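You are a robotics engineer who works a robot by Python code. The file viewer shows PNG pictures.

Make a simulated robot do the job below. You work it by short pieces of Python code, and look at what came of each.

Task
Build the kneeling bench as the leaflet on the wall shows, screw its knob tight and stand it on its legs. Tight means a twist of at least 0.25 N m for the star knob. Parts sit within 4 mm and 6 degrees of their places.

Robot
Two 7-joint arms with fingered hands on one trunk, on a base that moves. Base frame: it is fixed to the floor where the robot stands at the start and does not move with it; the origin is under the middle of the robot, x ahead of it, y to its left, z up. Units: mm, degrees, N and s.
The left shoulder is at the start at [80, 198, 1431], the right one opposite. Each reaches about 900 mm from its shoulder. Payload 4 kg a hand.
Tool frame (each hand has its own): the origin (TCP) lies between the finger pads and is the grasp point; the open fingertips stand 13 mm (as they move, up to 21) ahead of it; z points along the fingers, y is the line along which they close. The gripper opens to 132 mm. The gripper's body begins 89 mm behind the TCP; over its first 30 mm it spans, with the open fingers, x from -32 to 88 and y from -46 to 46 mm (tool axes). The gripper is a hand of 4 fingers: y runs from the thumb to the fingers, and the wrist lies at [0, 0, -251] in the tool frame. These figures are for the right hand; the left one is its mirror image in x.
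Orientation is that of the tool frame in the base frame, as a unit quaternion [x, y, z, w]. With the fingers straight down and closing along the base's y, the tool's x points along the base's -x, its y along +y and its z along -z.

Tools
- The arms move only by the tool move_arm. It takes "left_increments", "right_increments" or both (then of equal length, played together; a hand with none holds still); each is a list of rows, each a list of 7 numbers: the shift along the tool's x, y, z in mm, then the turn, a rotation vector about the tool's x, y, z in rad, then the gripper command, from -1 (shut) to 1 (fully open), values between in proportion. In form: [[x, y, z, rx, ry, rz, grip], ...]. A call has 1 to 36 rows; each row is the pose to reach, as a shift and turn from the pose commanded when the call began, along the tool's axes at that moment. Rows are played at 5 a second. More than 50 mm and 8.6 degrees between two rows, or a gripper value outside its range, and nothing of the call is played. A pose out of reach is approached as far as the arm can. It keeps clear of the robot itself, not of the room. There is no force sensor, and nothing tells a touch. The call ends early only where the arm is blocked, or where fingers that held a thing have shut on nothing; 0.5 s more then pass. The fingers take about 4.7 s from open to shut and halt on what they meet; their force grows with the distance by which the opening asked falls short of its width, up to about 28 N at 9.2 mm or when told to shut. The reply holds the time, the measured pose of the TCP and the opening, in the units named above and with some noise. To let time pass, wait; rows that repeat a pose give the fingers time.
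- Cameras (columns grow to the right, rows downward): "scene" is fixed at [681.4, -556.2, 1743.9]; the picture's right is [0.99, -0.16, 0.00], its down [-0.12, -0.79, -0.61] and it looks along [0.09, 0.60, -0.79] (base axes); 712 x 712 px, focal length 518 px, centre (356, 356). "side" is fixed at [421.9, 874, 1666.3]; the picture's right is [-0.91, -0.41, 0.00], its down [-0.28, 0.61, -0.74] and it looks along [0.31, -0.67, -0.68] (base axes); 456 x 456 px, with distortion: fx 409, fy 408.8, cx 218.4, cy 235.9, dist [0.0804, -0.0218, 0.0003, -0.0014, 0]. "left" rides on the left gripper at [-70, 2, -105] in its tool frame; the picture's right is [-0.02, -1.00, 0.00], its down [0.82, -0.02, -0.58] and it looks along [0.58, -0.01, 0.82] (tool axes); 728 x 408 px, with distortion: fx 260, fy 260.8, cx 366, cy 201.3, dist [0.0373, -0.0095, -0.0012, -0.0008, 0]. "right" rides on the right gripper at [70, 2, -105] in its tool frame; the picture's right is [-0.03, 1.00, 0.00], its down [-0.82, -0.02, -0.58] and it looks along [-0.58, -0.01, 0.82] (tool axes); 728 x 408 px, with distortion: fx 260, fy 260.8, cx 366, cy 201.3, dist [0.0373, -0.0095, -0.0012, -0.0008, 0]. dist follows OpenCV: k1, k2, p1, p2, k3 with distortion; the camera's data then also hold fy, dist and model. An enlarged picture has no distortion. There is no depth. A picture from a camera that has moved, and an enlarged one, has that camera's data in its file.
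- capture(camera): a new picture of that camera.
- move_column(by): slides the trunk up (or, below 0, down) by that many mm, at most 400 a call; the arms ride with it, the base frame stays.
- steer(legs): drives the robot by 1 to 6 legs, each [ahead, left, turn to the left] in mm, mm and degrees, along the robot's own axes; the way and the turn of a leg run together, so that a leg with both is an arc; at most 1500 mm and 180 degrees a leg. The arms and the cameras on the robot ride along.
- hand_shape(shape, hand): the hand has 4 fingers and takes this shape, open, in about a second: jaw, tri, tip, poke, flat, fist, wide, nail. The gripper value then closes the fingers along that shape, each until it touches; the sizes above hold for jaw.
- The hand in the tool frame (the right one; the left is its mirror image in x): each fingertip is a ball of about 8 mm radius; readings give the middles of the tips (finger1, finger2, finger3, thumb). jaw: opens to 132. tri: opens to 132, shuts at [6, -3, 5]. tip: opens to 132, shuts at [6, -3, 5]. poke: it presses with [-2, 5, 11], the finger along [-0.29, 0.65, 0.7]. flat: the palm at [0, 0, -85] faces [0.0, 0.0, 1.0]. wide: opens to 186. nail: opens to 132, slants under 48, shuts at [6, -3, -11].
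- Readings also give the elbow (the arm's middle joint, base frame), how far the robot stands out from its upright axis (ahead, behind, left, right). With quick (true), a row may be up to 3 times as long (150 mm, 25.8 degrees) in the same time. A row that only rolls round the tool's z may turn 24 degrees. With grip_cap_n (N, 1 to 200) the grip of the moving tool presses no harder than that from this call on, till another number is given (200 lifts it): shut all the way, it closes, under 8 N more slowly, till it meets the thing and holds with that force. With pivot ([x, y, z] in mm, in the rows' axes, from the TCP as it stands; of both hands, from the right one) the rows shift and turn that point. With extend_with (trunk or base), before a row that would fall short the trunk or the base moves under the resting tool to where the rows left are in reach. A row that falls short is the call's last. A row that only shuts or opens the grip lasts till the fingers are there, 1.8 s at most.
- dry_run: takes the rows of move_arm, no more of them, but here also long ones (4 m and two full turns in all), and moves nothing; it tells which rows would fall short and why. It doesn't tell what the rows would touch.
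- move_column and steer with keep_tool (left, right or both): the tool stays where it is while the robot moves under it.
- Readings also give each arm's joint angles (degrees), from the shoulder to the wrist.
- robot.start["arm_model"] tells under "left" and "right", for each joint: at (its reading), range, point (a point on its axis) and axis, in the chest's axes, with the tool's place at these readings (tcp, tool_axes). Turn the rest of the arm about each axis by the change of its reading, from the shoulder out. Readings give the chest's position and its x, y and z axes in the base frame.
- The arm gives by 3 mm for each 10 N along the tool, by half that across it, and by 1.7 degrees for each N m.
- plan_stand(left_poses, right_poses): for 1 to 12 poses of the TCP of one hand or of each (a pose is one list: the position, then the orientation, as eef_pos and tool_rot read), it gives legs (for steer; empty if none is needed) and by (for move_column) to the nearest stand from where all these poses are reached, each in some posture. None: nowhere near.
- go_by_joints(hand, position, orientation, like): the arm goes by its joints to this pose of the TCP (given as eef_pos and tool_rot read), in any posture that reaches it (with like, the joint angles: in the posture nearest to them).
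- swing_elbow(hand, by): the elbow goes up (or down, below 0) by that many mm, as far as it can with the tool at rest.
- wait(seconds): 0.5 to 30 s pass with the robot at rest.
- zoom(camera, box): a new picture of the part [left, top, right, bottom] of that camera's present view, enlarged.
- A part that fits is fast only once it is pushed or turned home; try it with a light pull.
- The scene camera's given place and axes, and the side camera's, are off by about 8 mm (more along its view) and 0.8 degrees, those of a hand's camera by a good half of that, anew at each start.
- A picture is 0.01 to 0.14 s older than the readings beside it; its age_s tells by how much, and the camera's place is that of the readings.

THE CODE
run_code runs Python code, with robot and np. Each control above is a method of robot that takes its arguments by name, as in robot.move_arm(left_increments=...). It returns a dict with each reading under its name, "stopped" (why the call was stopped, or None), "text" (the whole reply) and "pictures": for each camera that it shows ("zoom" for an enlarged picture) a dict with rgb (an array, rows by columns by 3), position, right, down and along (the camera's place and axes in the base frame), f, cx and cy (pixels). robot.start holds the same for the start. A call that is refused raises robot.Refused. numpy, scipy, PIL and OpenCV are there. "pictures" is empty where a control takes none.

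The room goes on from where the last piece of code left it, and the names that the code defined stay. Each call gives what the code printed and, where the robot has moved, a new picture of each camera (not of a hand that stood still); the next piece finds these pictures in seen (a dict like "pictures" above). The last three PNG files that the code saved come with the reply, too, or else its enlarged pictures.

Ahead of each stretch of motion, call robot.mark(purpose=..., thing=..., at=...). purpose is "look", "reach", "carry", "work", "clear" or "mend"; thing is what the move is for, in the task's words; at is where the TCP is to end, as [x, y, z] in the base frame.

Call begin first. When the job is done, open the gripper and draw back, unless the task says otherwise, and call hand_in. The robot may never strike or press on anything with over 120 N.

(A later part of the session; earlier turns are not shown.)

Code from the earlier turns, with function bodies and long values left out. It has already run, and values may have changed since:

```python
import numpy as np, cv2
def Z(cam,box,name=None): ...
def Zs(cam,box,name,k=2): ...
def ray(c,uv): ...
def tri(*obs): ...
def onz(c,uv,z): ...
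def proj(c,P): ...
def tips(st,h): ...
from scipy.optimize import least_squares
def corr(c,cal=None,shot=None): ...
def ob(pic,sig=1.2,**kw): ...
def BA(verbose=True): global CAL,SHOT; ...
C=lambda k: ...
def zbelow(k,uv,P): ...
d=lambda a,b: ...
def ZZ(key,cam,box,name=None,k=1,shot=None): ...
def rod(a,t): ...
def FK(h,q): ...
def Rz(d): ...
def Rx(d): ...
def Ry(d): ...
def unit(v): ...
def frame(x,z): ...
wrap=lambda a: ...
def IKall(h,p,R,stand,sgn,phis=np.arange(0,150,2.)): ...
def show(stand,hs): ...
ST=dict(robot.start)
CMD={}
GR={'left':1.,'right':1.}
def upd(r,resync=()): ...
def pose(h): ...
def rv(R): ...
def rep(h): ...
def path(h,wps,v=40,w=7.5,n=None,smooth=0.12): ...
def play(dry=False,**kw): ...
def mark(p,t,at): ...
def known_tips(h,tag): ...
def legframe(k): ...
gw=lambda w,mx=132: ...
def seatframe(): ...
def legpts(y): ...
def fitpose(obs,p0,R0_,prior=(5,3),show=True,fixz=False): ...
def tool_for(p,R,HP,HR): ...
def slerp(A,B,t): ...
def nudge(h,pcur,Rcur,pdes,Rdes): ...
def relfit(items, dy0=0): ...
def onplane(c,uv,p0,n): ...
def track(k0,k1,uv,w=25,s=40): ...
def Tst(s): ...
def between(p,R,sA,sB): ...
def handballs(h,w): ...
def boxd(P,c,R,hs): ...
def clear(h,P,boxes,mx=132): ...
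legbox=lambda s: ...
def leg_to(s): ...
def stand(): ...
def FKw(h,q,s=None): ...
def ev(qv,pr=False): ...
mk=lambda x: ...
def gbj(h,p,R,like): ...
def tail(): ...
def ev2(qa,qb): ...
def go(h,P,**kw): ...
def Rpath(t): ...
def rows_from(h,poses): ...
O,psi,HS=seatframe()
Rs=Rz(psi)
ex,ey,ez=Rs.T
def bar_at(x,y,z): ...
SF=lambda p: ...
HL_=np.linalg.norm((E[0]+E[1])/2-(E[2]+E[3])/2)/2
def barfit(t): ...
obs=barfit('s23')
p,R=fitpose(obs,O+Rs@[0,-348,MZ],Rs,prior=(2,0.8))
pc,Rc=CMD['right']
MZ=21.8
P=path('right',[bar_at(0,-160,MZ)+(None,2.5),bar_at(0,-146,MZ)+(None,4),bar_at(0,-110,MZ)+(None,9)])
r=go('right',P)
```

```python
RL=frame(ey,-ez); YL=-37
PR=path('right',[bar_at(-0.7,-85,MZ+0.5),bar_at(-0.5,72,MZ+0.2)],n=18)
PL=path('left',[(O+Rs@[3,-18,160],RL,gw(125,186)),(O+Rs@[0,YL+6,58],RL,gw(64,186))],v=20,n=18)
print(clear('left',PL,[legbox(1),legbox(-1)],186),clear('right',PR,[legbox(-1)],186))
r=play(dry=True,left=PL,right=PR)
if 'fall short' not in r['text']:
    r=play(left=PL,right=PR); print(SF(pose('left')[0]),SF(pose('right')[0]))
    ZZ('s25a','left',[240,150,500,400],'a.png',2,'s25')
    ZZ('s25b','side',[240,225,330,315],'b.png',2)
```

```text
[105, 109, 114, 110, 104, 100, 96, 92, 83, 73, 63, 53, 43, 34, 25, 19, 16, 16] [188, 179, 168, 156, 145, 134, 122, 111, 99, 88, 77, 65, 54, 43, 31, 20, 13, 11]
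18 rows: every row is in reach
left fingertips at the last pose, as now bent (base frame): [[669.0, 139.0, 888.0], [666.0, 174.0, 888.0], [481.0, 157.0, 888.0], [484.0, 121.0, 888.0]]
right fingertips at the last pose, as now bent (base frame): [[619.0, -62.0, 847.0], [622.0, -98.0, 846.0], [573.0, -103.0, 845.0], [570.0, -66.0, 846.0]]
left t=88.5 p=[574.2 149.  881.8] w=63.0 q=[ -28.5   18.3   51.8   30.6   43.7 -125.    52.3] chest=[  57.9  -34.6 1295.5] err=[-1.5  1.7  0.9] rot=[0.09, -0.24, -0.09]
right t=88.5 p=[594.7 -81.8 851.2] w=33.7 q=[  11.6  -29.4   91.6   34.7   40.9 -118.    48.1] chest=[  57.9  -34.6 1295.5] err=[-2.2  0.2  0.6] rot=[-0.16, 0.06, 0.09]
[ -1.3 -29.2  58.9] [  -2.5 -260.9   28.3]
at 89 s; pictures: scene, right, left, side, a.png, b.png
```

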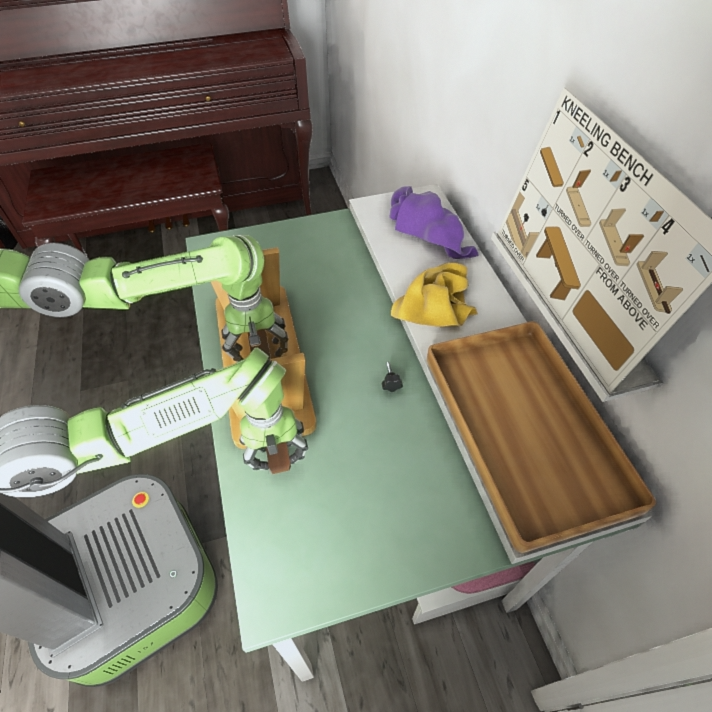

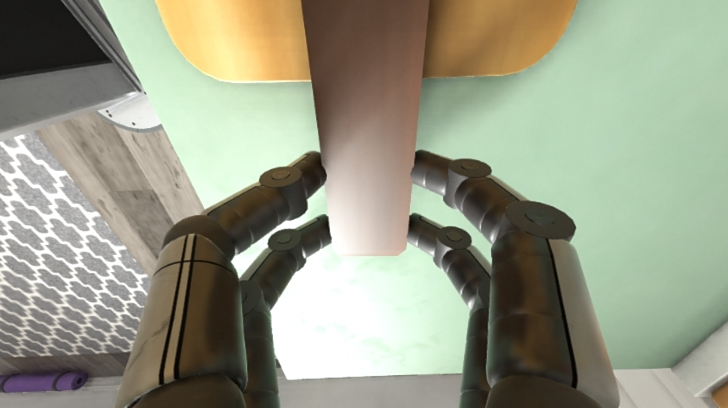

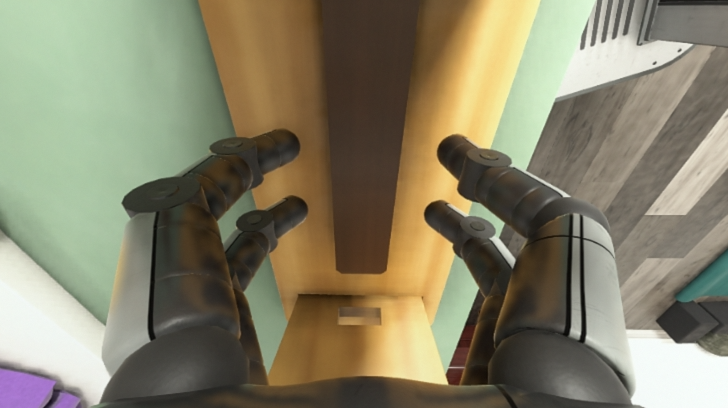

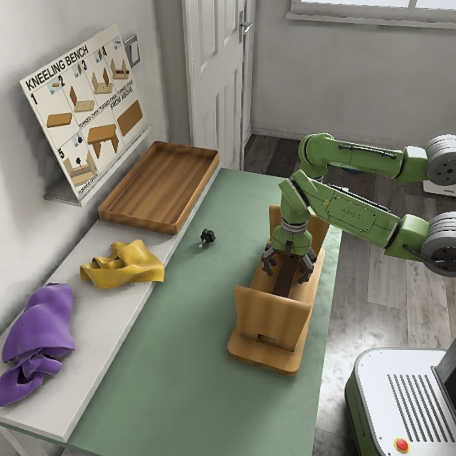

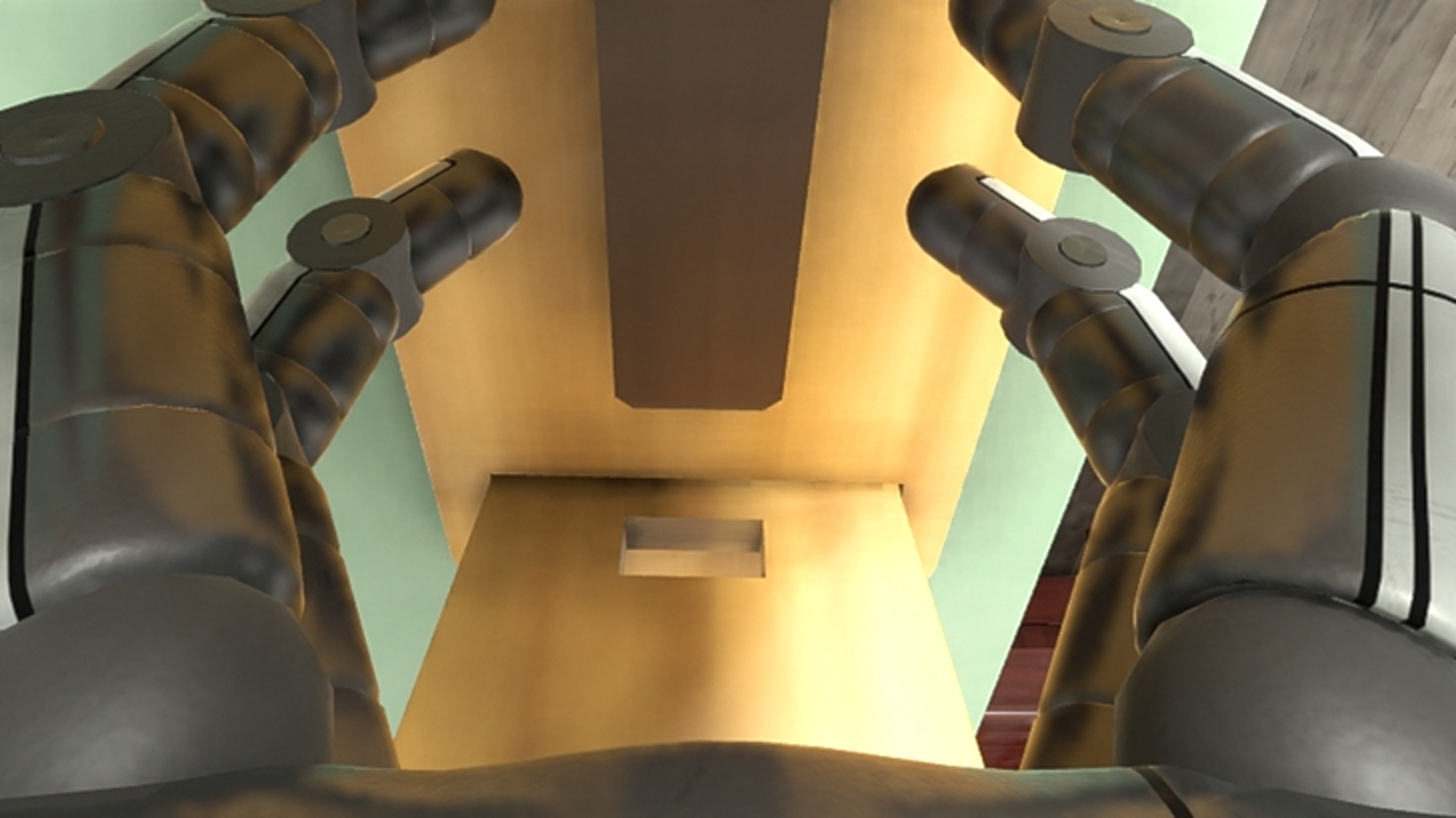

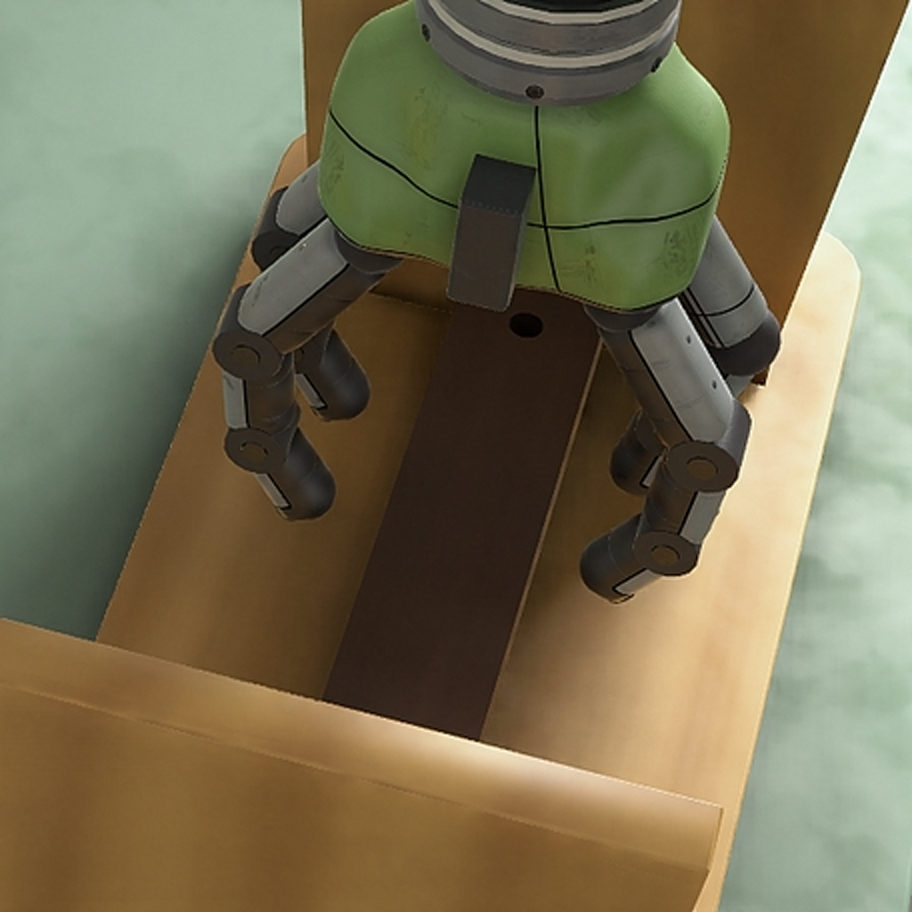

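```python
print('hole',SF(onz(C('s25b'),(526,325),O[2]+29.6)))
print('mort',[SF(onplane(C('s25a'),uv,O+141.1*ey,ey)) for uv in [(625,515),(763,519),(618,576),(766,578),(491,475),(903,484)]])
for y in (72,73.5): print('tip',[SF(onplane(C('s25a'),uv,O+y*ey,ey)) for uv in [(633,408),(767,410)]])
print('edges',[SF(onz(C('s25a'),uv,O[2]+29.6)) for uv in [(595,3),(831,3),(615,397),(783,400)]])
print('side edges',[SF(onz(C('s25b'),uv,O[2]+29.6)) for uv in [(323,697),(432,362),(480,735),(598,350)]])
```

```text
hole [  -0.6 -112.2   29.6]
mort [array([ 21.7, 141.1,  11.5]), array([-20.6, 141.1,  11.9]), array([ 21.9, 141.1,  30.9]), array([-20.7, 141.1,  30.6]), array([ 65.4, 141.1,  -1.5]), array([-65.8, 141.1,  -1.4])]
tip [array([15.9, 72. , 26.7]), array([-17. ,  72. ,  26.4])]
tip [array([16.1, 73.5, 25.5]), array([-17.1,  73.5,  25.2])]
edges [array([ 19. , -36.6,  29.6]), array([-21. , -37.8,  29.6]), array([19.8, 64.6, 29.6]), array([-20.2,  64.3,  29.6])]
side edges [array([20.1, 32.5, 29.6]), array([ 20.5, -90.1,  29.6]), array([-19.6,  31.6,  29.6]), array([ -21.1, -109.2,   29.6])]
at 89 s; pictures: none, as the robot has not moved
```

```python
gl=O+Rs@[1.0,-38.5,25.8]
mark('reach','bar',gl)
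r=play(left=path('left',[(gl,RL)],v=11))
r=play(left=[(gl,RL,gw(18,186))]); print(ST['left_fingertips'],[SF(t) for t in tips(ST,'left')])
if 30<ST['left_gripper_width']<43 and not r['stopped']:
    r=play(right=[(CMD['right'][0],CMD['right'][1],gw(66,186))])
    mark('carry','bar',gl+112*ey)
    r=go('left',path('left',[(gl+63*ey,RL)],v=12))
    ZZ('s26a','left',[280,240,450,360],'a.png',2,'s26')
    ZZ('s26b','left',[280,0,460,100],'b.png',2,'s26')
    ZZ('s26c','side',[240,240,330,330],'c.png',2)
```

```text
left t=89.6 p=[577.3 140.3 848.7] w=63.5 q=[ -29.3   20.    46.1   30.4   40.  -118.7   49.5] chest=[  58.   -34.7 1295.5] err=[-0.1  0.3  0. ] rot=[0.17, -0.15, -0.09]
left t=90.8 p=[577.1 140.3 848.7] w=34.1 q=[ -29.3   19.8   46.3   30.5   40.  -118.7   49.5] chest=[  57.9  -34.7 1295.5] err=[-0.3  0.3  0. ] rot=[0.18, -0.32, -0.25]
[[-18.3, 25.0, 5.1], [17.4, 24.2, 4.7], [17.7, -24.1, 5.9], [-18.0, -24.3, 4.8]] [array([ 25.7, -56.5,  20.8]), array([ 25.1, -20.8,  21.3]), array([-23.2, -20.3,  19.8]), array([-23.6, -56. ,  20.8])]
right t=92.2 p=[595.1 -82.  851.4] w=64.8 q=[  11.7  -29.2   91.6   34.5   41.  -118.1   48.1] chest=[  57.9  -34.7 1295.5] err=[-1.8 -0.   0.8] rot=[0.0, 0.06, 0.09]
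7 rows: every row is in reach
left fingertips at the last pose, as now bent (base frame): [[597.0, 188.0, 844.0], [594.0, 223.0, 844.0], [545.0, 219.0, 845.0], [549.0, 183.0, 844.0]]
left t=94.1 p=[570.9 204.4 848.2] w=34.1 q=[ -22.6   17.2   48.1   32.1   40.6 -119.9   43.4] chest=[  57.8  -34.5 1295.5] err=[-0.6  1.7 -0.5] rot=[0.17, -0.15, -0.17]
at 94 s; pictures: scene, right, left, side, a.png, b.png, c.png
```

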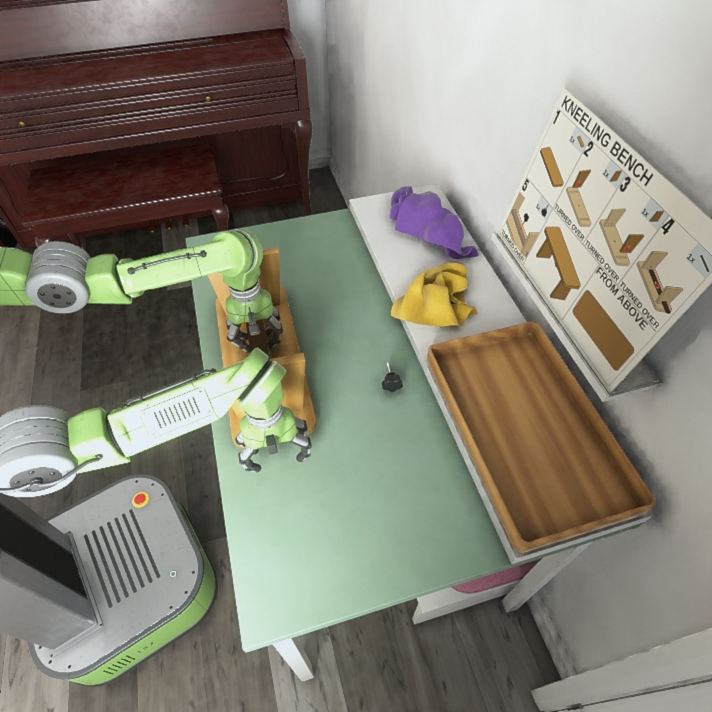

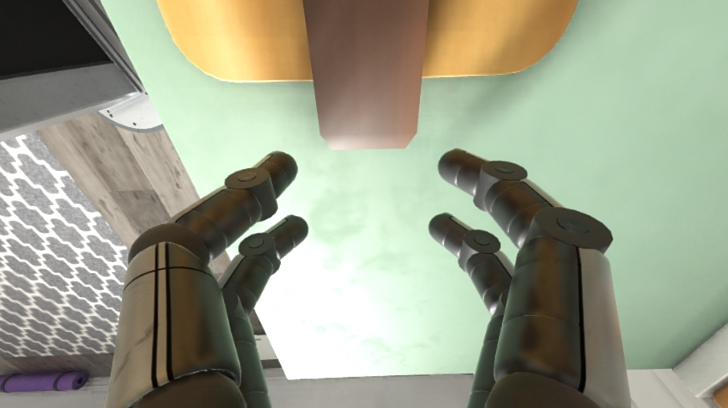

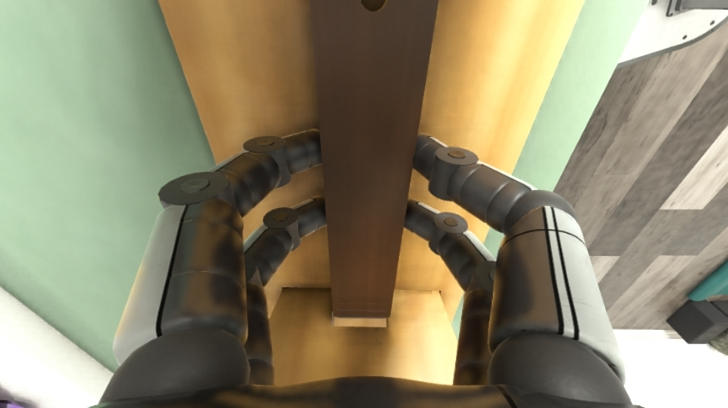

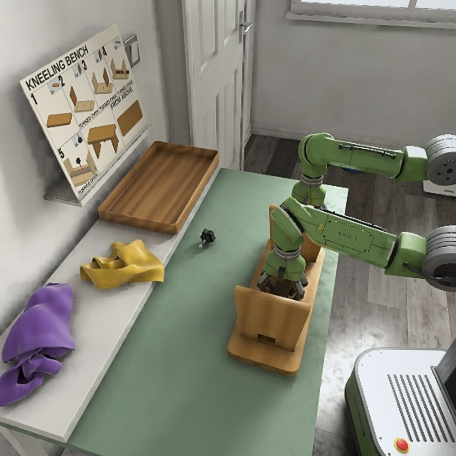

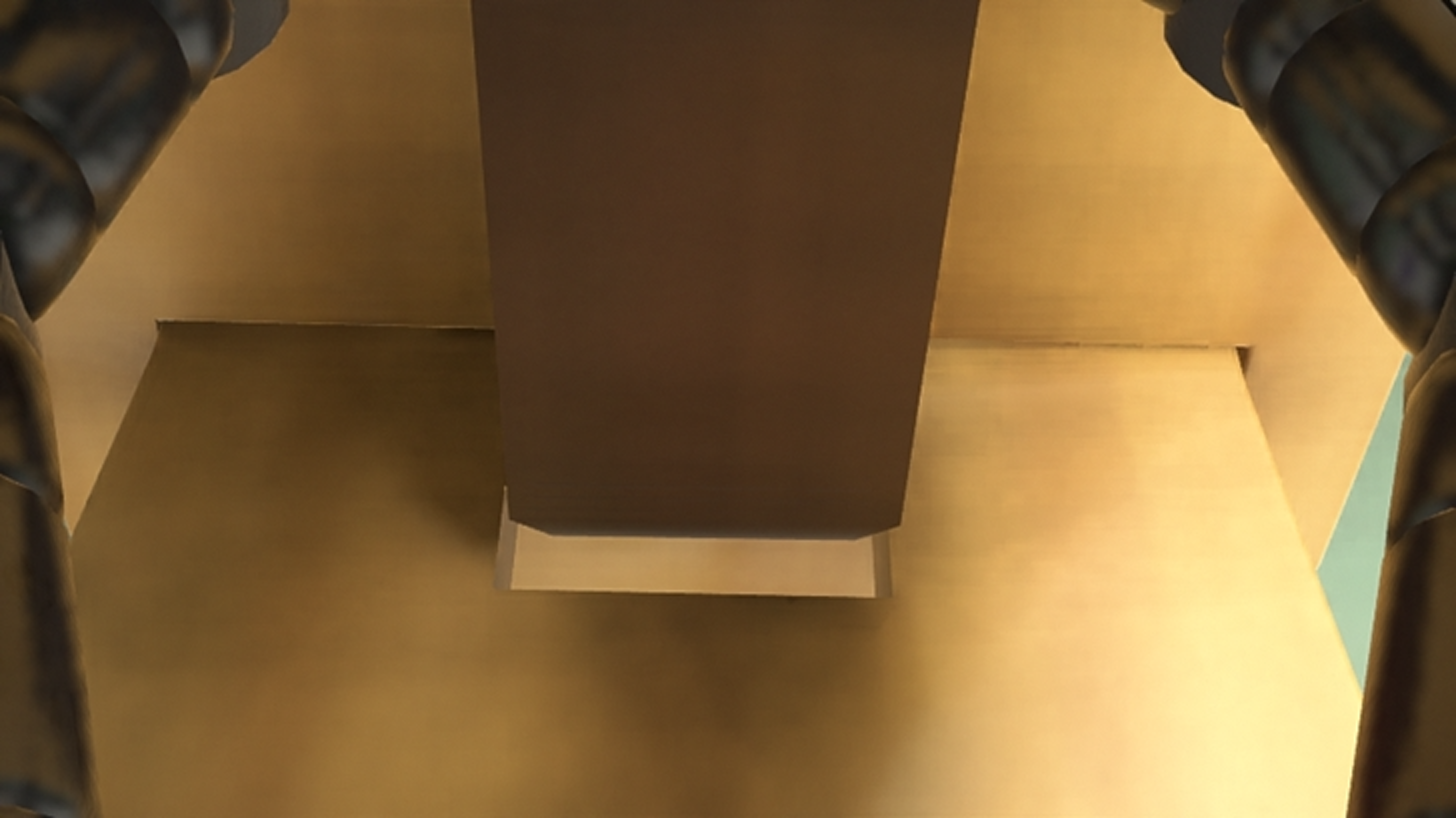

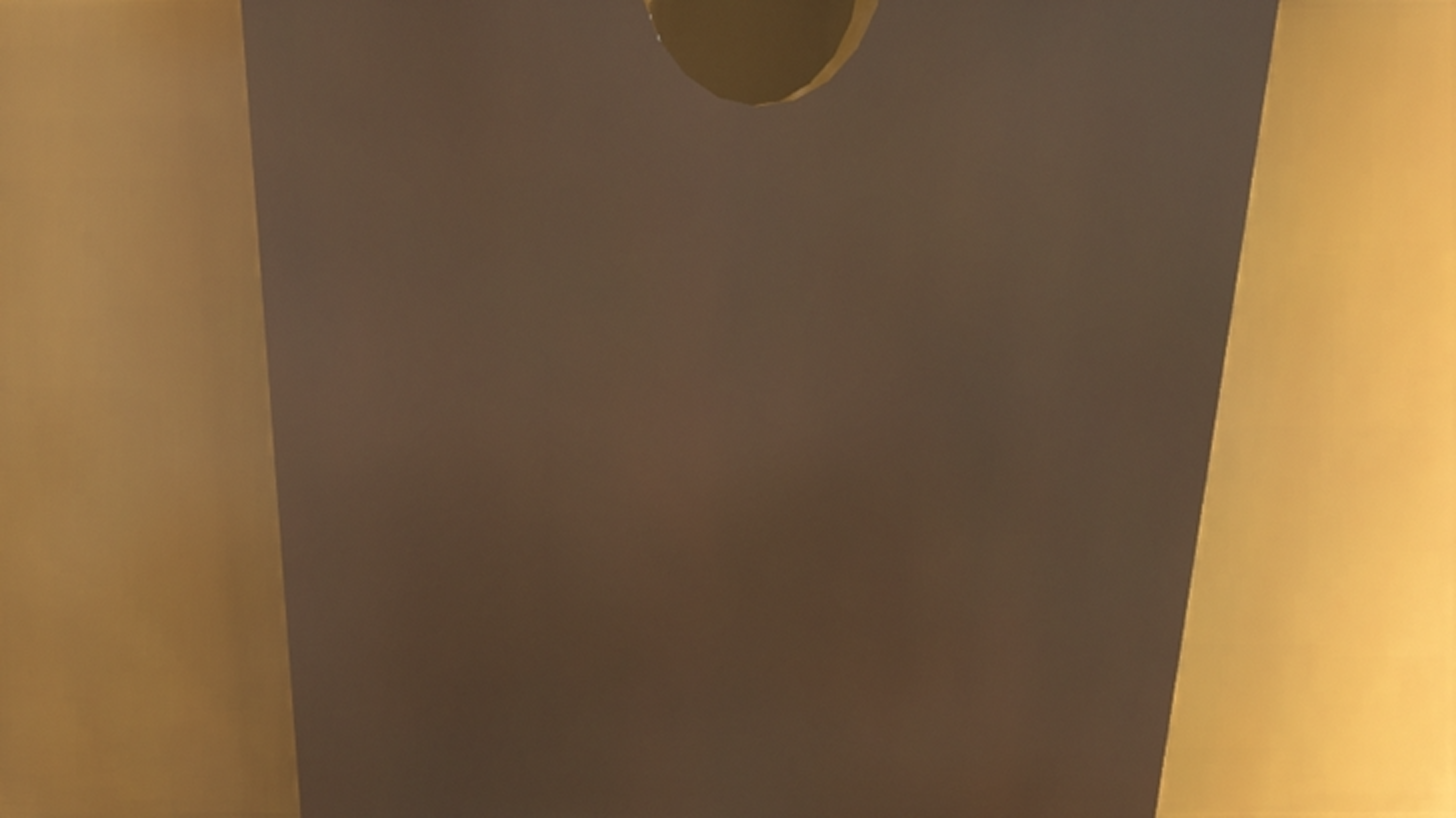

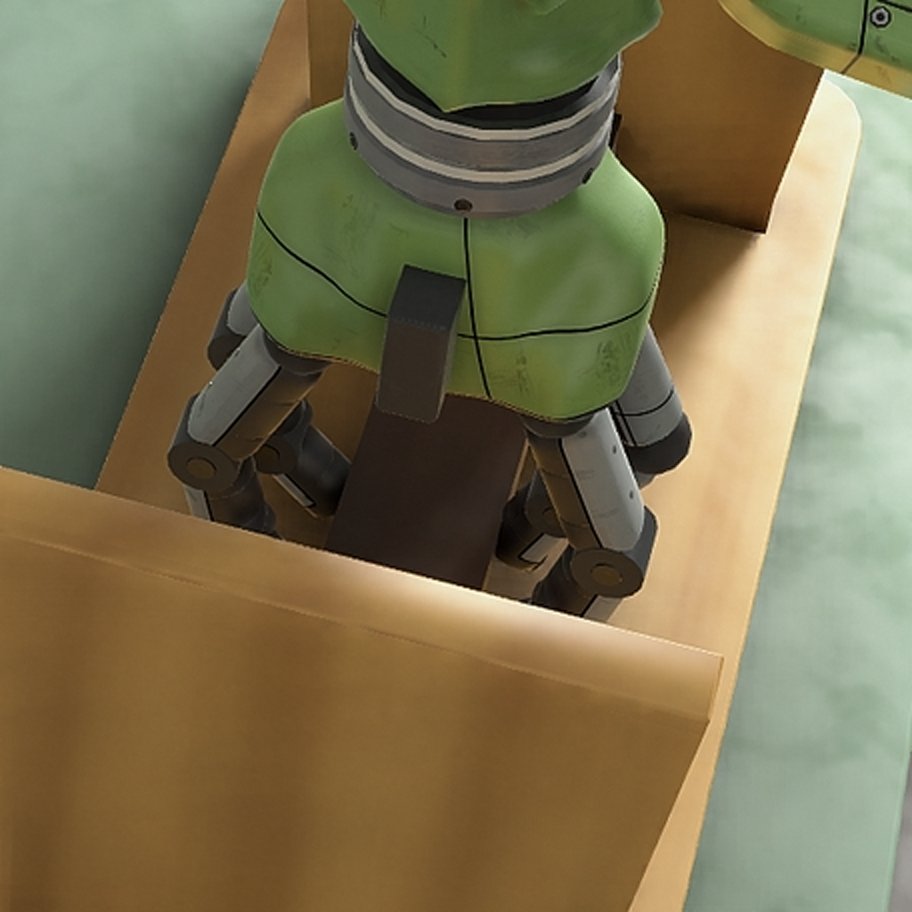

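```python
print('mort',[SF(onplane(C('s26a'),uv,O+141.1*ey,ey)) for uv in [(494,589),(893,598),(157,320),(1253,346)]])
for y in (135.7,): print('tip',[SF(onplane(C('s26a'),uv,O+y*ey,ey)) for uv in [(550,533),(856,539)]],[SF(onplane(C('s26a'),uv,O+(y-8)*ey,ey)) for uv in [(509,518),(902,525)]])
print('edges',[SF(onz(C('s26b'),uv,O[2]+29)) for uv in [(241,3),(1280,3),(301,815),(1156,815),(760,105),(644,2),(878,2)]])
ZZ('s26d','right',[250,40,490,175],'a.png',2,'s26r')
```

```text
mort [array([ 22.6, 141.1,  29.2]), array([-19.5, 141.1,  29.3]), array([ 66.6, 141.1,  -3.1]), array([-65. , 141.1,  -2.8])]
tip [array([ 16.8, 135.7,  26. ]), array([-15.4, 135.7,  26. ])] [array([ 20.4, 127.7,  29.2]), array([-19.4, 127.7,  29.1])]
edges [array([ 19.5, -45.5,  29. ]), array([-20.2, -46.5,  29. ]), array([ 19.6, -15.5,  29. ]), array([-20. , -16.6,  29. ]), array([ -0.5, -42.9,  29. ]), array([  4.1, -45.9,  29. ]), array([ -4.9, -46.2,  29. ])]
at 94 s; pictures: a.png
```

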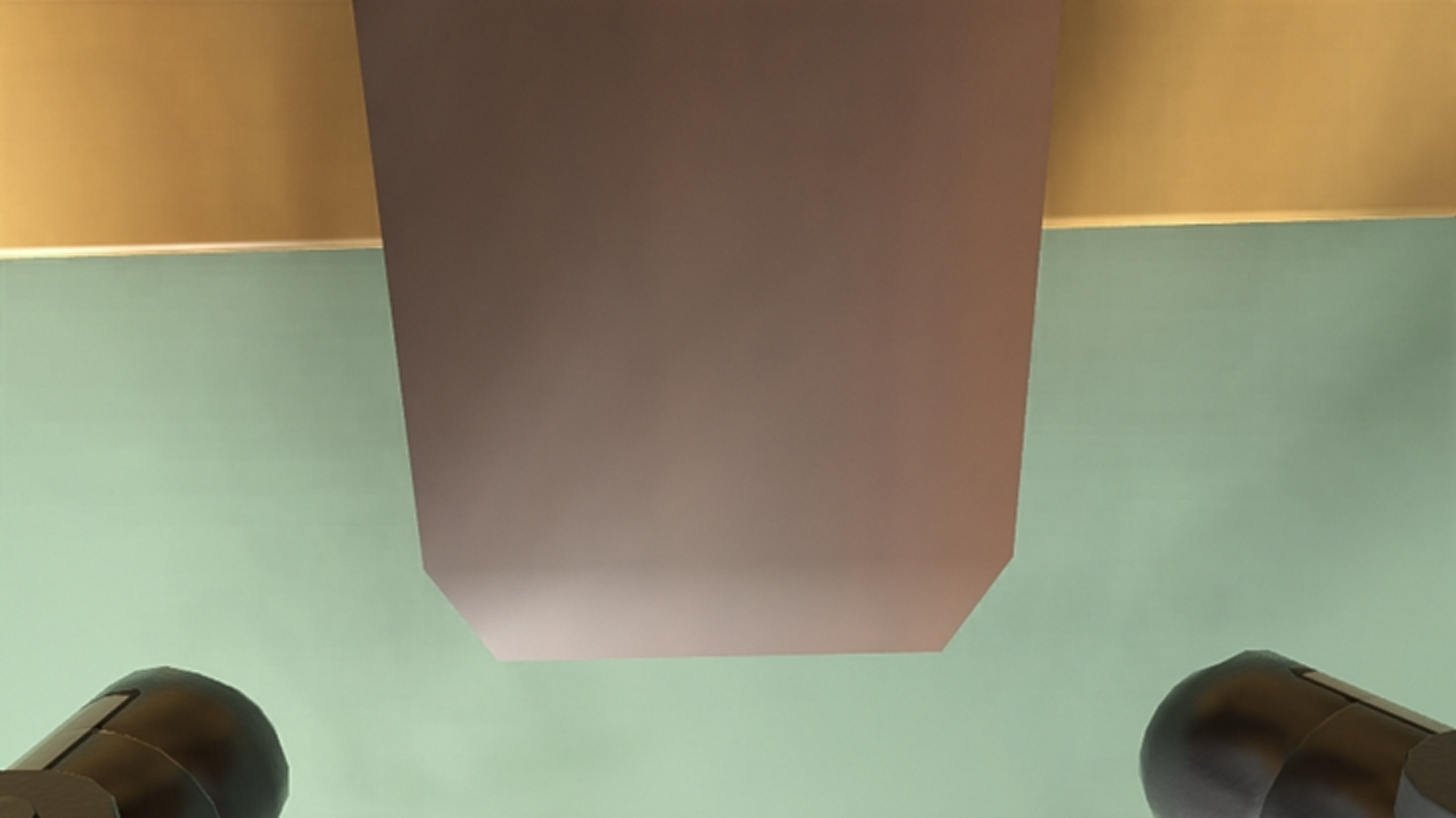

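```python
tl=[SF(onz(C('s26d'),uv,O[2]+26.6)) for uv in [(497,660),(941,651)]]; se=[SF(onz(C('s26d'),uv,O[2]-0.3)) for uv in [(380,248),(1045,229)]]; print(tl,se)
print([SF(onz(C('seat_sc'),uv,O[2])) for uv in [(170,77),(380,41),(250,666),(510,611)]])
pc=CMD['left'][0]
r=go('left',path('left',[(pc+Rs@[0.8,5,0],RL,None,3),(pc+Rs@[0.8,16,0],RL,None,4.5),(pc+Rs@[0.6,48,0],RL,None,8)]))
ZZ('s27b','left',[330,0,420,50],'b.png',2,'s27')
ZZ('s27d','right',[250,0,490,135],'a.png',2,'s26r')
ZZ('s27c','side',[235,315,295,375],'c.png',2)
```

```text
[array([ -16.6, -233. ,   26.6]), array([  15.3, -233.3,   26.6])] [array([ -26.2, -209.6,   -0.3]), array([  25.7, -209.8,   -0.3])]
[array([-65.1, 210.5,   0. ]), array([ 65.7, 208.8,  -0. ]), array([ -65., -209.,    0.]), array([  66.6, -210.7,    0. ])]
9 rows: every row is in reach
left fingertips at the last pose, as now bent (base frame): [[593.0, 235.0, 844.0], [590.0, 271.0, 844.0], [541.0, 267.0, 845.0], [545.0, 231.0, 844.0]]
left t=96.2 p=[566.7 251.3 848.5] w=34.2 q=[ -17.2   17.6   47.5   32.2   40.6 -119.8   38. ] chest=[  56.6  -34.2 1295.5] err=[-0.9  0.8 -0.2] rot=[0.08, -0.08, -0.17]
at 96 s; pictures: scene, left, side, b.png, a.png, c.png
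```

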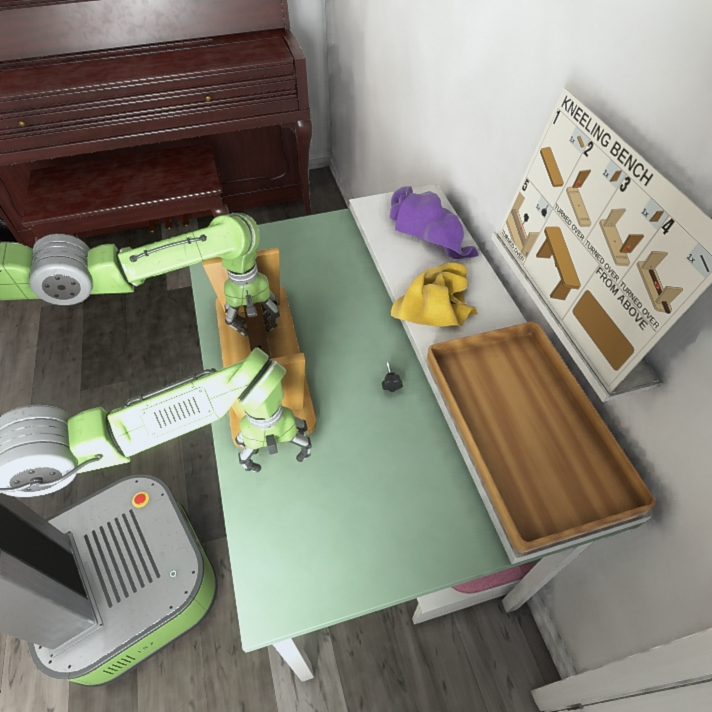

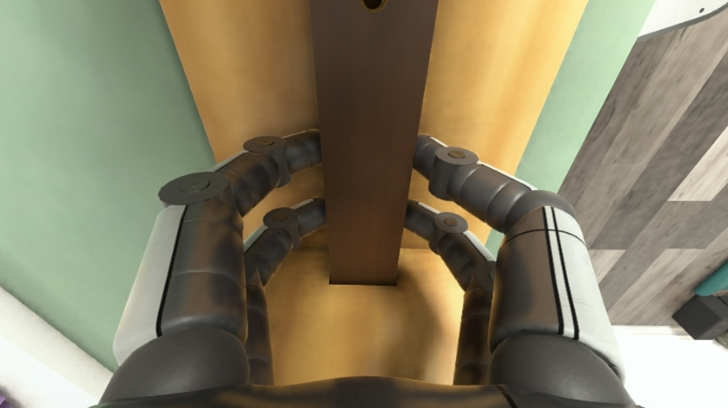

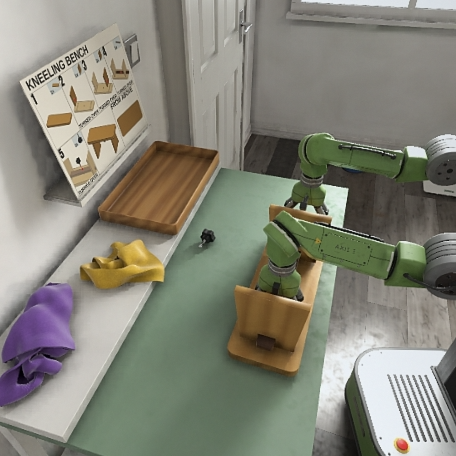

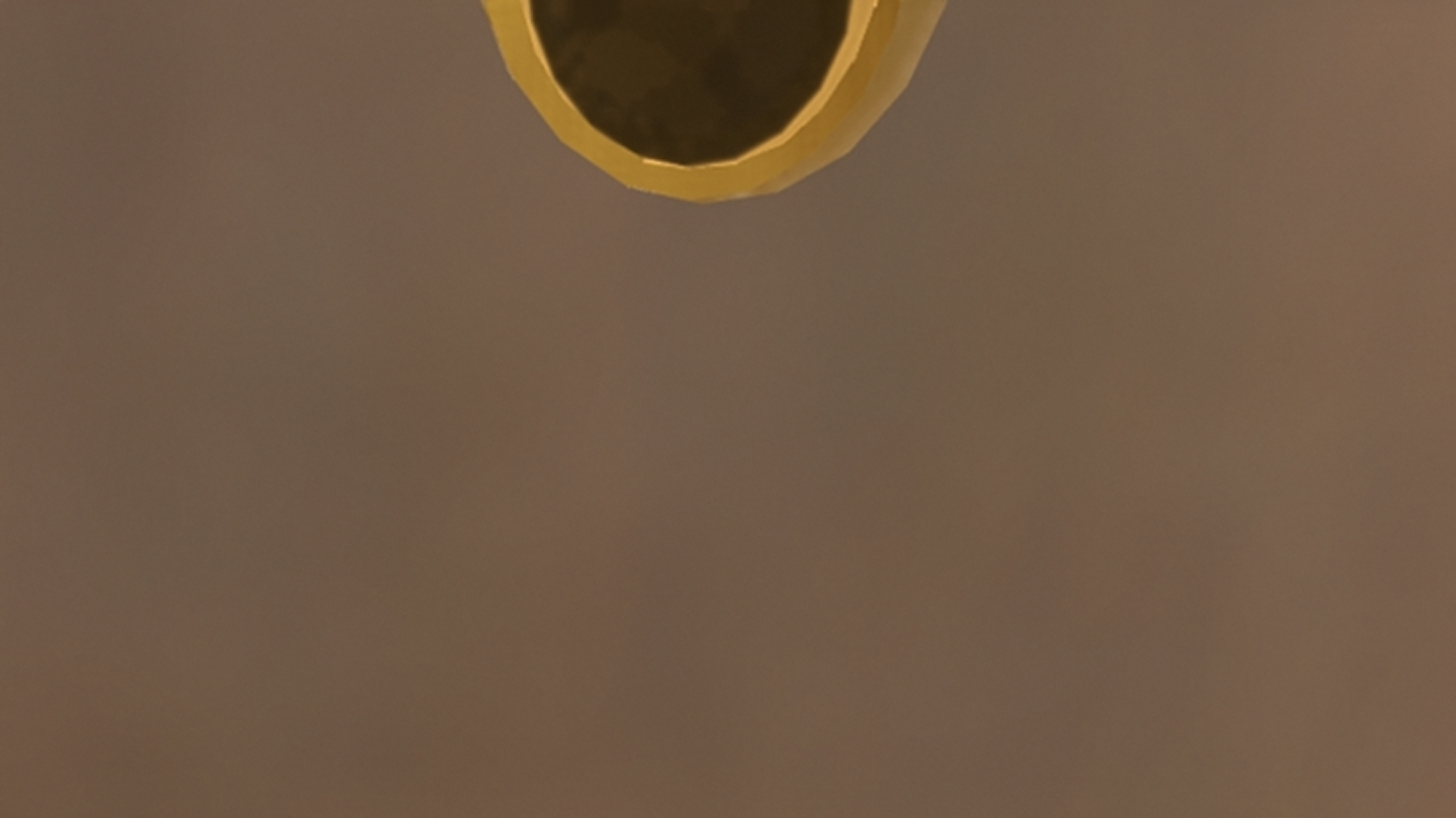

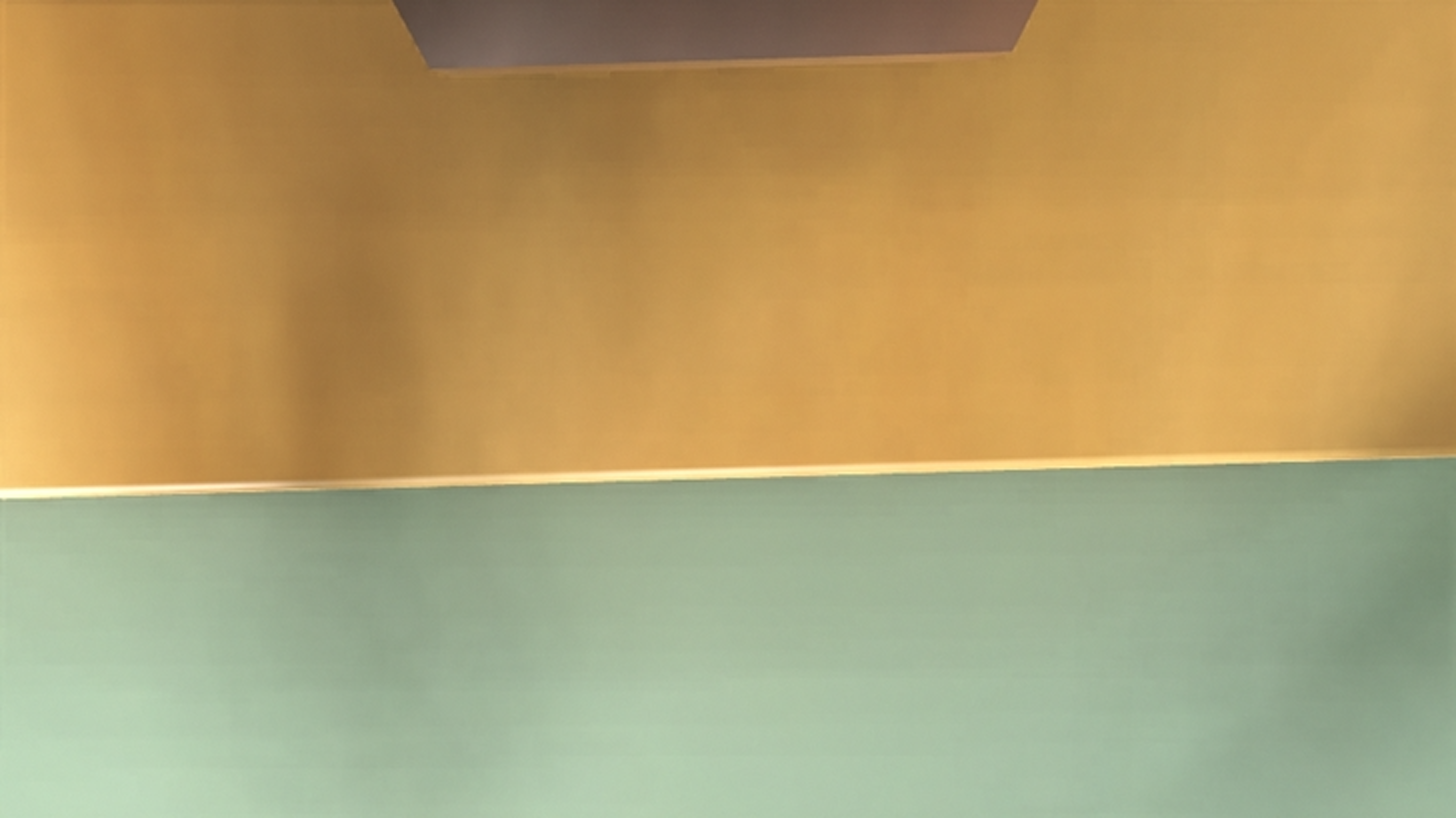

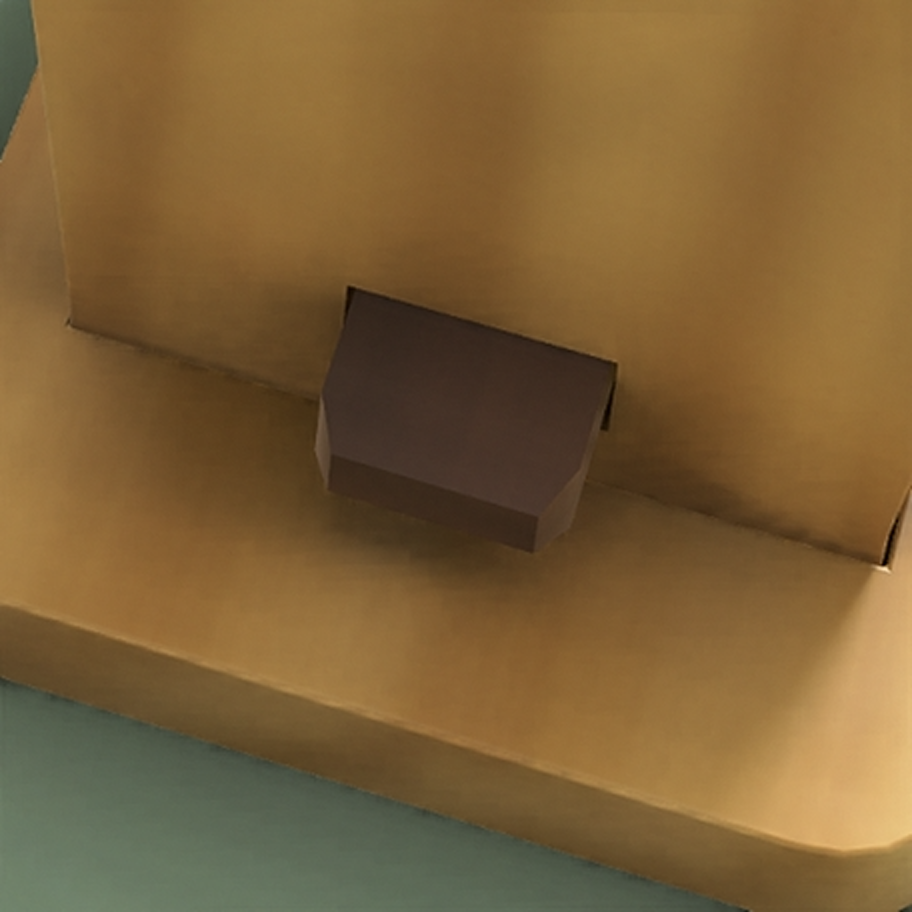

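```python
def circ(P,r=None):
    P=np.array(P)[:,:2]
    s=least_squares(lambda x:np.linalg.norm(P-x[:2],axis=1)-(r or x[2]),[*(P.mean(0)-[0,3]),4.5]); return s.x.round(2).tolist()
A_=[SF(onz(C('s27b'),uv,O[2]+29.6)) for uv in [(481,1),(510,76),(562,142),(629,187),(703,204),(778,193),(848,154),(905,91),(946,1)]]
B_=[SF(onz(C('s27b'),uv,O[2])) for uv in [(527,1),(540,45),(561,88),(590,124),(645,162),(690,168),(737,162),(788,138),(825,101),(858,48),(874,1)]]
print(circ(A_),circ(B_),circ(A_,4.9),circ(B_,4.5))
print('insert dia',np.linalg.norm(onz(C('s12a'),(1149,690),O[2])-onz(C('s12a'),(1203,687),O[2])),'hole dia',np.linalg.norm(onz(C('s20c'),(371.5,528),O[2]+30)-onz(C('s20c'),(447.5,528),O[2]+30)))
print([SF(onz(C('s27d'),uv,O[2]+26.6)) for uv in [(428,68),(1012,51)]],[SF(onz(C('s27d'),uv,O[2]-0.3)) for uv in [(400,488),(1045,469)]])
print([SF(onz(C('s27c'),uv,O[2]+27)) for uv in [(331,455),(539,515)]],[SF(onz(C('s27c'),uv,O[2])) for uv in [(66,326),(890,572)]])
```

```text
[-1.15, 2.49, 4.7] [-1.37, 2.11, 4.38] [-1.15, 2.23, 4.5] [-1.37, 1.95, 4.5]
insert dia 9.119504305881943 hole dia 9.538026298827367
[array([ -15.5, -184.2,   26.6]), array([  16.6, -184.4,   26.6])] [array([ -24.6, -209.6,   -0.3]), array([  25.7, -209.8,   -0.3])]
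[array([ 17. , 185.7,  27. ]), array([-14.9, 185.4,  27. ])] [array([ 65.8, 159.8,   0. ]), array([-65.6, 160.5,  -0. ])]
at 96 s; pictures: none, as the robot has not moved
```

```python
kt=tri((C('kn_si'),(270,727)),(C('r1'),(743,740)),(C('s2b'),(508,543.5))); kh=tri((C('kn_si'),(420,521)),(C('r1'),(671,740)),(C('s2b'),(354,538))); kf=tri((C('kn_sc'),(368,484)),(C('r1'),(599,742)),(C('s13b'),(342,410)))
print(kt,kh,kf)
ka=unit(kt[0]-kf[0]); print(ka.tolist(),np.linalg.norm(kt[0]-kf[0]),np.linalg.norm(kt[0]-kh[0]))
for uv in [(394,203),(547,353),(428,592),(186,572),(172,330),(310,566),(478,462),(194,438)]:
    q=onplane(C('s13b'),uv,kf[0]+1.5*ka,ka)-kf[0]; print(q,round(np.hypot(q[0],q[2]),1),round(np.degrees(np.arctan2(q[2],q[0]))))
print([ (onplane(C('s2b'),uv,kf[0]+[0,0,19],ez)-kf[0])@ka for uv in [(187,608),(275,612),(198,650),(283,652)]])
kah=unit([ka[0],ka[1],0]); al=np.radians(35)
RK=frame(ez,kah*np.cos(al)-ez*np.sin(al)); pinch=kf[0]+9.5*ka+3*ez
gK=pinch-RK@[-18,0,5]; preK=gK-42*RK[:,2]+6*ez; print(gK,preK)
sN=stand(); sK=(165,20,25.3,sN[3]); sD=(50,128,5.4,sN[3])
for p_ in (gK,preK): o=IKall('right',p_,RK,sK,-1); print(len(o),o[0],o[-1])
RFL=frame(-ez,-ey); RFR=frame(ez,ey)
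for z in (55,130):
    o=IKall('left',O+Rs@[0,153,z],RFL,sD,-1); print(len(o),o[0],o[-1])
pL_,RL_=between(O+Rs@[0,205,85],RFL,sD,sN); pR_,RR_=between(preK,RK,sK,sN); print(pL_,pR_)
```

```text
(array([846.8, 113.1, 824.5]), [0.2, 0.3, 0.2]) (array([845.4,  79.9, 825.3]), [0.4, 0.6, 0.7]) (array([845.6,  48.5, 826.2]), [0.9, 0.4, 0.8])
[0.01880770097595464, 0.9994994279777136, -0.02543941540645564] 64.5662934248635 33.19469857479869
[  0.7   0.9 -24.7] 24.7 -88
[-21.6   1.7  -9. ] 23.4 -157
[-13.1   2.2  17.2] 21.7 127
[13.8  1.7 17.4] 22.1 52
[22.9  0.9 -7.5] 24.1 -18
[ 0.5  1.9 15.7] 15.7 88
[-15.9   1.9   3.6] 16.3 167
[16.9  1.3  3.8] 17.3 13
[np.float64(1.7793782754944811), np.float64(19.963982275236745), np.float64(1.497558123780813), np.float64(19.614672668009614)]
[845.9  64.3 846.5] [845.2  29.9 876.6]
8 [ 27.1  25.9  41.2   4.9  85.4 -96.4  13.9] [  27.1   32.1    5.1   48.8   89.1 -107.1   30.4]
9 [  30.9   22.7   49.3    4.1   87.3 -103.4   18.3] [  30.9   31.1    6.    54.9   94.  -116.5   38. ]
Traceback (most recent call last):
  File "code68", line 15, in <module>
    o=IKall('left',O+Rs@[0,153,z],RFL,sD,-1); print(len(o),o[0],o[-1])
                                                           ~^^^
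IndexError: list index out of range
at 96 s; pictures: none, as the robot has not moved
```

```python
for bx in (0,25,50):
    for cz in (1170,1210,1250):
        s_=(bx,178.1-(572.8-bx)*np.tan(np.radians(psi)),psi,cz); out=[]
        for z in (55,145):
            o=IKall('left',O+Rs@[0,153,z],RFL,s_,-1); out.append((len(o),o[0][3:].round().astype(int).tolist(),o[-1][3:].round().astype(int).tolist()) if o else None)
        print(bx,cz,out)
```

```text
0 1170 [(8, [6, 142, -146, 41], [53, 149, -148, 58]), (10, [5, 148, -148, 56], [63, 154, -146, 74])]
0 1210 [(7, [4, 137, -143, 31], [43, 144, -147, 46]), (10, [3, 145, -147, 49], [65, 153, -147, 68])]
0 1250 [None, (9, [2, 142, -146, 41], [54, 150, -148, 60])]
25 1170 [(9, [7, 145, -149, 45], [62, 153, -150, 64]), (12, [2, 150, -150, 58], [75, 157, -147, 79])]
25 1210 [(8, [2, 139, -146, 35], [44, 148, -150, 53]), (10, [5, 148, -150, 53], [62, 156, -149, 72])]
25 1250 [(7, [2, 134, -143, 24], [36, 142, -147, 40]), (10, [3, 145, -149, 45], [64, 154, -150, 66])]
50 1170 [(10, [4, 147, -151, 48], [62, 156, -153, 69]), (12, [6, 154, -153, 62], [76, 160, -149, 83])]
50 1210 [(9, [3, 142, -149, 39], [53, 153, -153, 60]), (12, [3, 150, -153, 55], [76, 159, -151, 78])]
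50 1250 [(8, [4, 138, -147, 31], [51, 148, -152, 50]), (10, [6, 148, -152, 50], [64, 157, -153, 71])]
at 96 s; pictures: none, as the robot has not moved
```

```python
sD=(20,126,psi,sN[3])
pL_,RL_=between(O+Rs@[0,205,148],RFL,sD,sN); pR_,RR_=between(preK,RK,sK,sN); print(pL_,SF(pL_),pR_)
mark('clear','bar',pL_)
pc=CMD['left'][0]+Rs@[-0.15,-0.3,-1.2]
r=play(left=[(pc,RL,GR['left']),(pc,RL,gw(62,186))])
ZZ('s28b','left',[330,0,420,50],'b.png',1,'s28')
p0,R0c=CMD['left']
WL=[(p0+Rs@[-3,-6,30],R0c,None,16),(O+Rs@[-95,58,85],slerp(R0c,RL_,.08),gw(75,186)),(O+Rs@[-170,95,130],slerp(R0c,RL_,.35),gw(100,186)),(O+Rs@[-178,178,146],slerp(R0c,RL_,.7),gw(130,186)),(pL_,RL_,gw(166,186))]
PL=path('left',WL)
p0,R0c=CMD['right']
WR=[(p0+Rs@[20,-22,10],slerp(R0c,RR_,.2),None),(pR_,RR_,gw(70,186))]
PR=path('right',WR,n=len(PL))
boxes=[legbox(1),legbox(-1),(O-10.5*ez,Rs,np.array([85,210,10.5])),(O+21.3*ez,Rs,np.array([20,185,8]))]
print(clear('left',PL,boxes,186),clear('right',PR,boxes,186))
r=play(dry=True,left=PL,right=PR)
```

```text
[467.1 392.1 970.9] [-85.2 222.9 148. ] [733.1 -20.9 876.6]
left t=97.7 p=[566.2 250.7 846. ] w=61.7 q=[ -17.3   17.6   47.4   32.2   40.6 -119.6   38. ] chest=[  56.3  -34.4 1295.5] err=[-1.3  0.5 -1.5] rot=[0.01, -0.16, -0.17]
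[7, 11, 18, 25, 32, 30, 23, 24, 25, 22, 17, 19, 30, 43, 68, 81, 88, 88] [17, 30, 44, 54, 56, 57, 58, 59, 59, 59, 58, 57, 54, 46, 37, 30, 28, 28]
18 rows: left hand would fall short: row 14, 15 (row 14: joint 4, 6 at its end (1 is at the shoulder); short by 18.0 mm and 6.0 degrees; another posture of the arm reaches the last pose; with extend_with the robot looks for a place from which the rows are in reach)
left fingertips at the last pose, as now bent (base frame): [[503.0, 405.0, 989.0], [503.0, 405.0, 953.0], [434.0, 372.0, 952.0], [433.0, 371.0, 988.0]]
right fingertips at the last pose, as now bent (base frame): [[773.0, -8.0, 889.0], [772.0, -28.0, 860.0], [690.0, -27.0, 860.0], [692.0, -5.0, 889.0]]
at 98 s; pictures: scene, left, side, b.png
```

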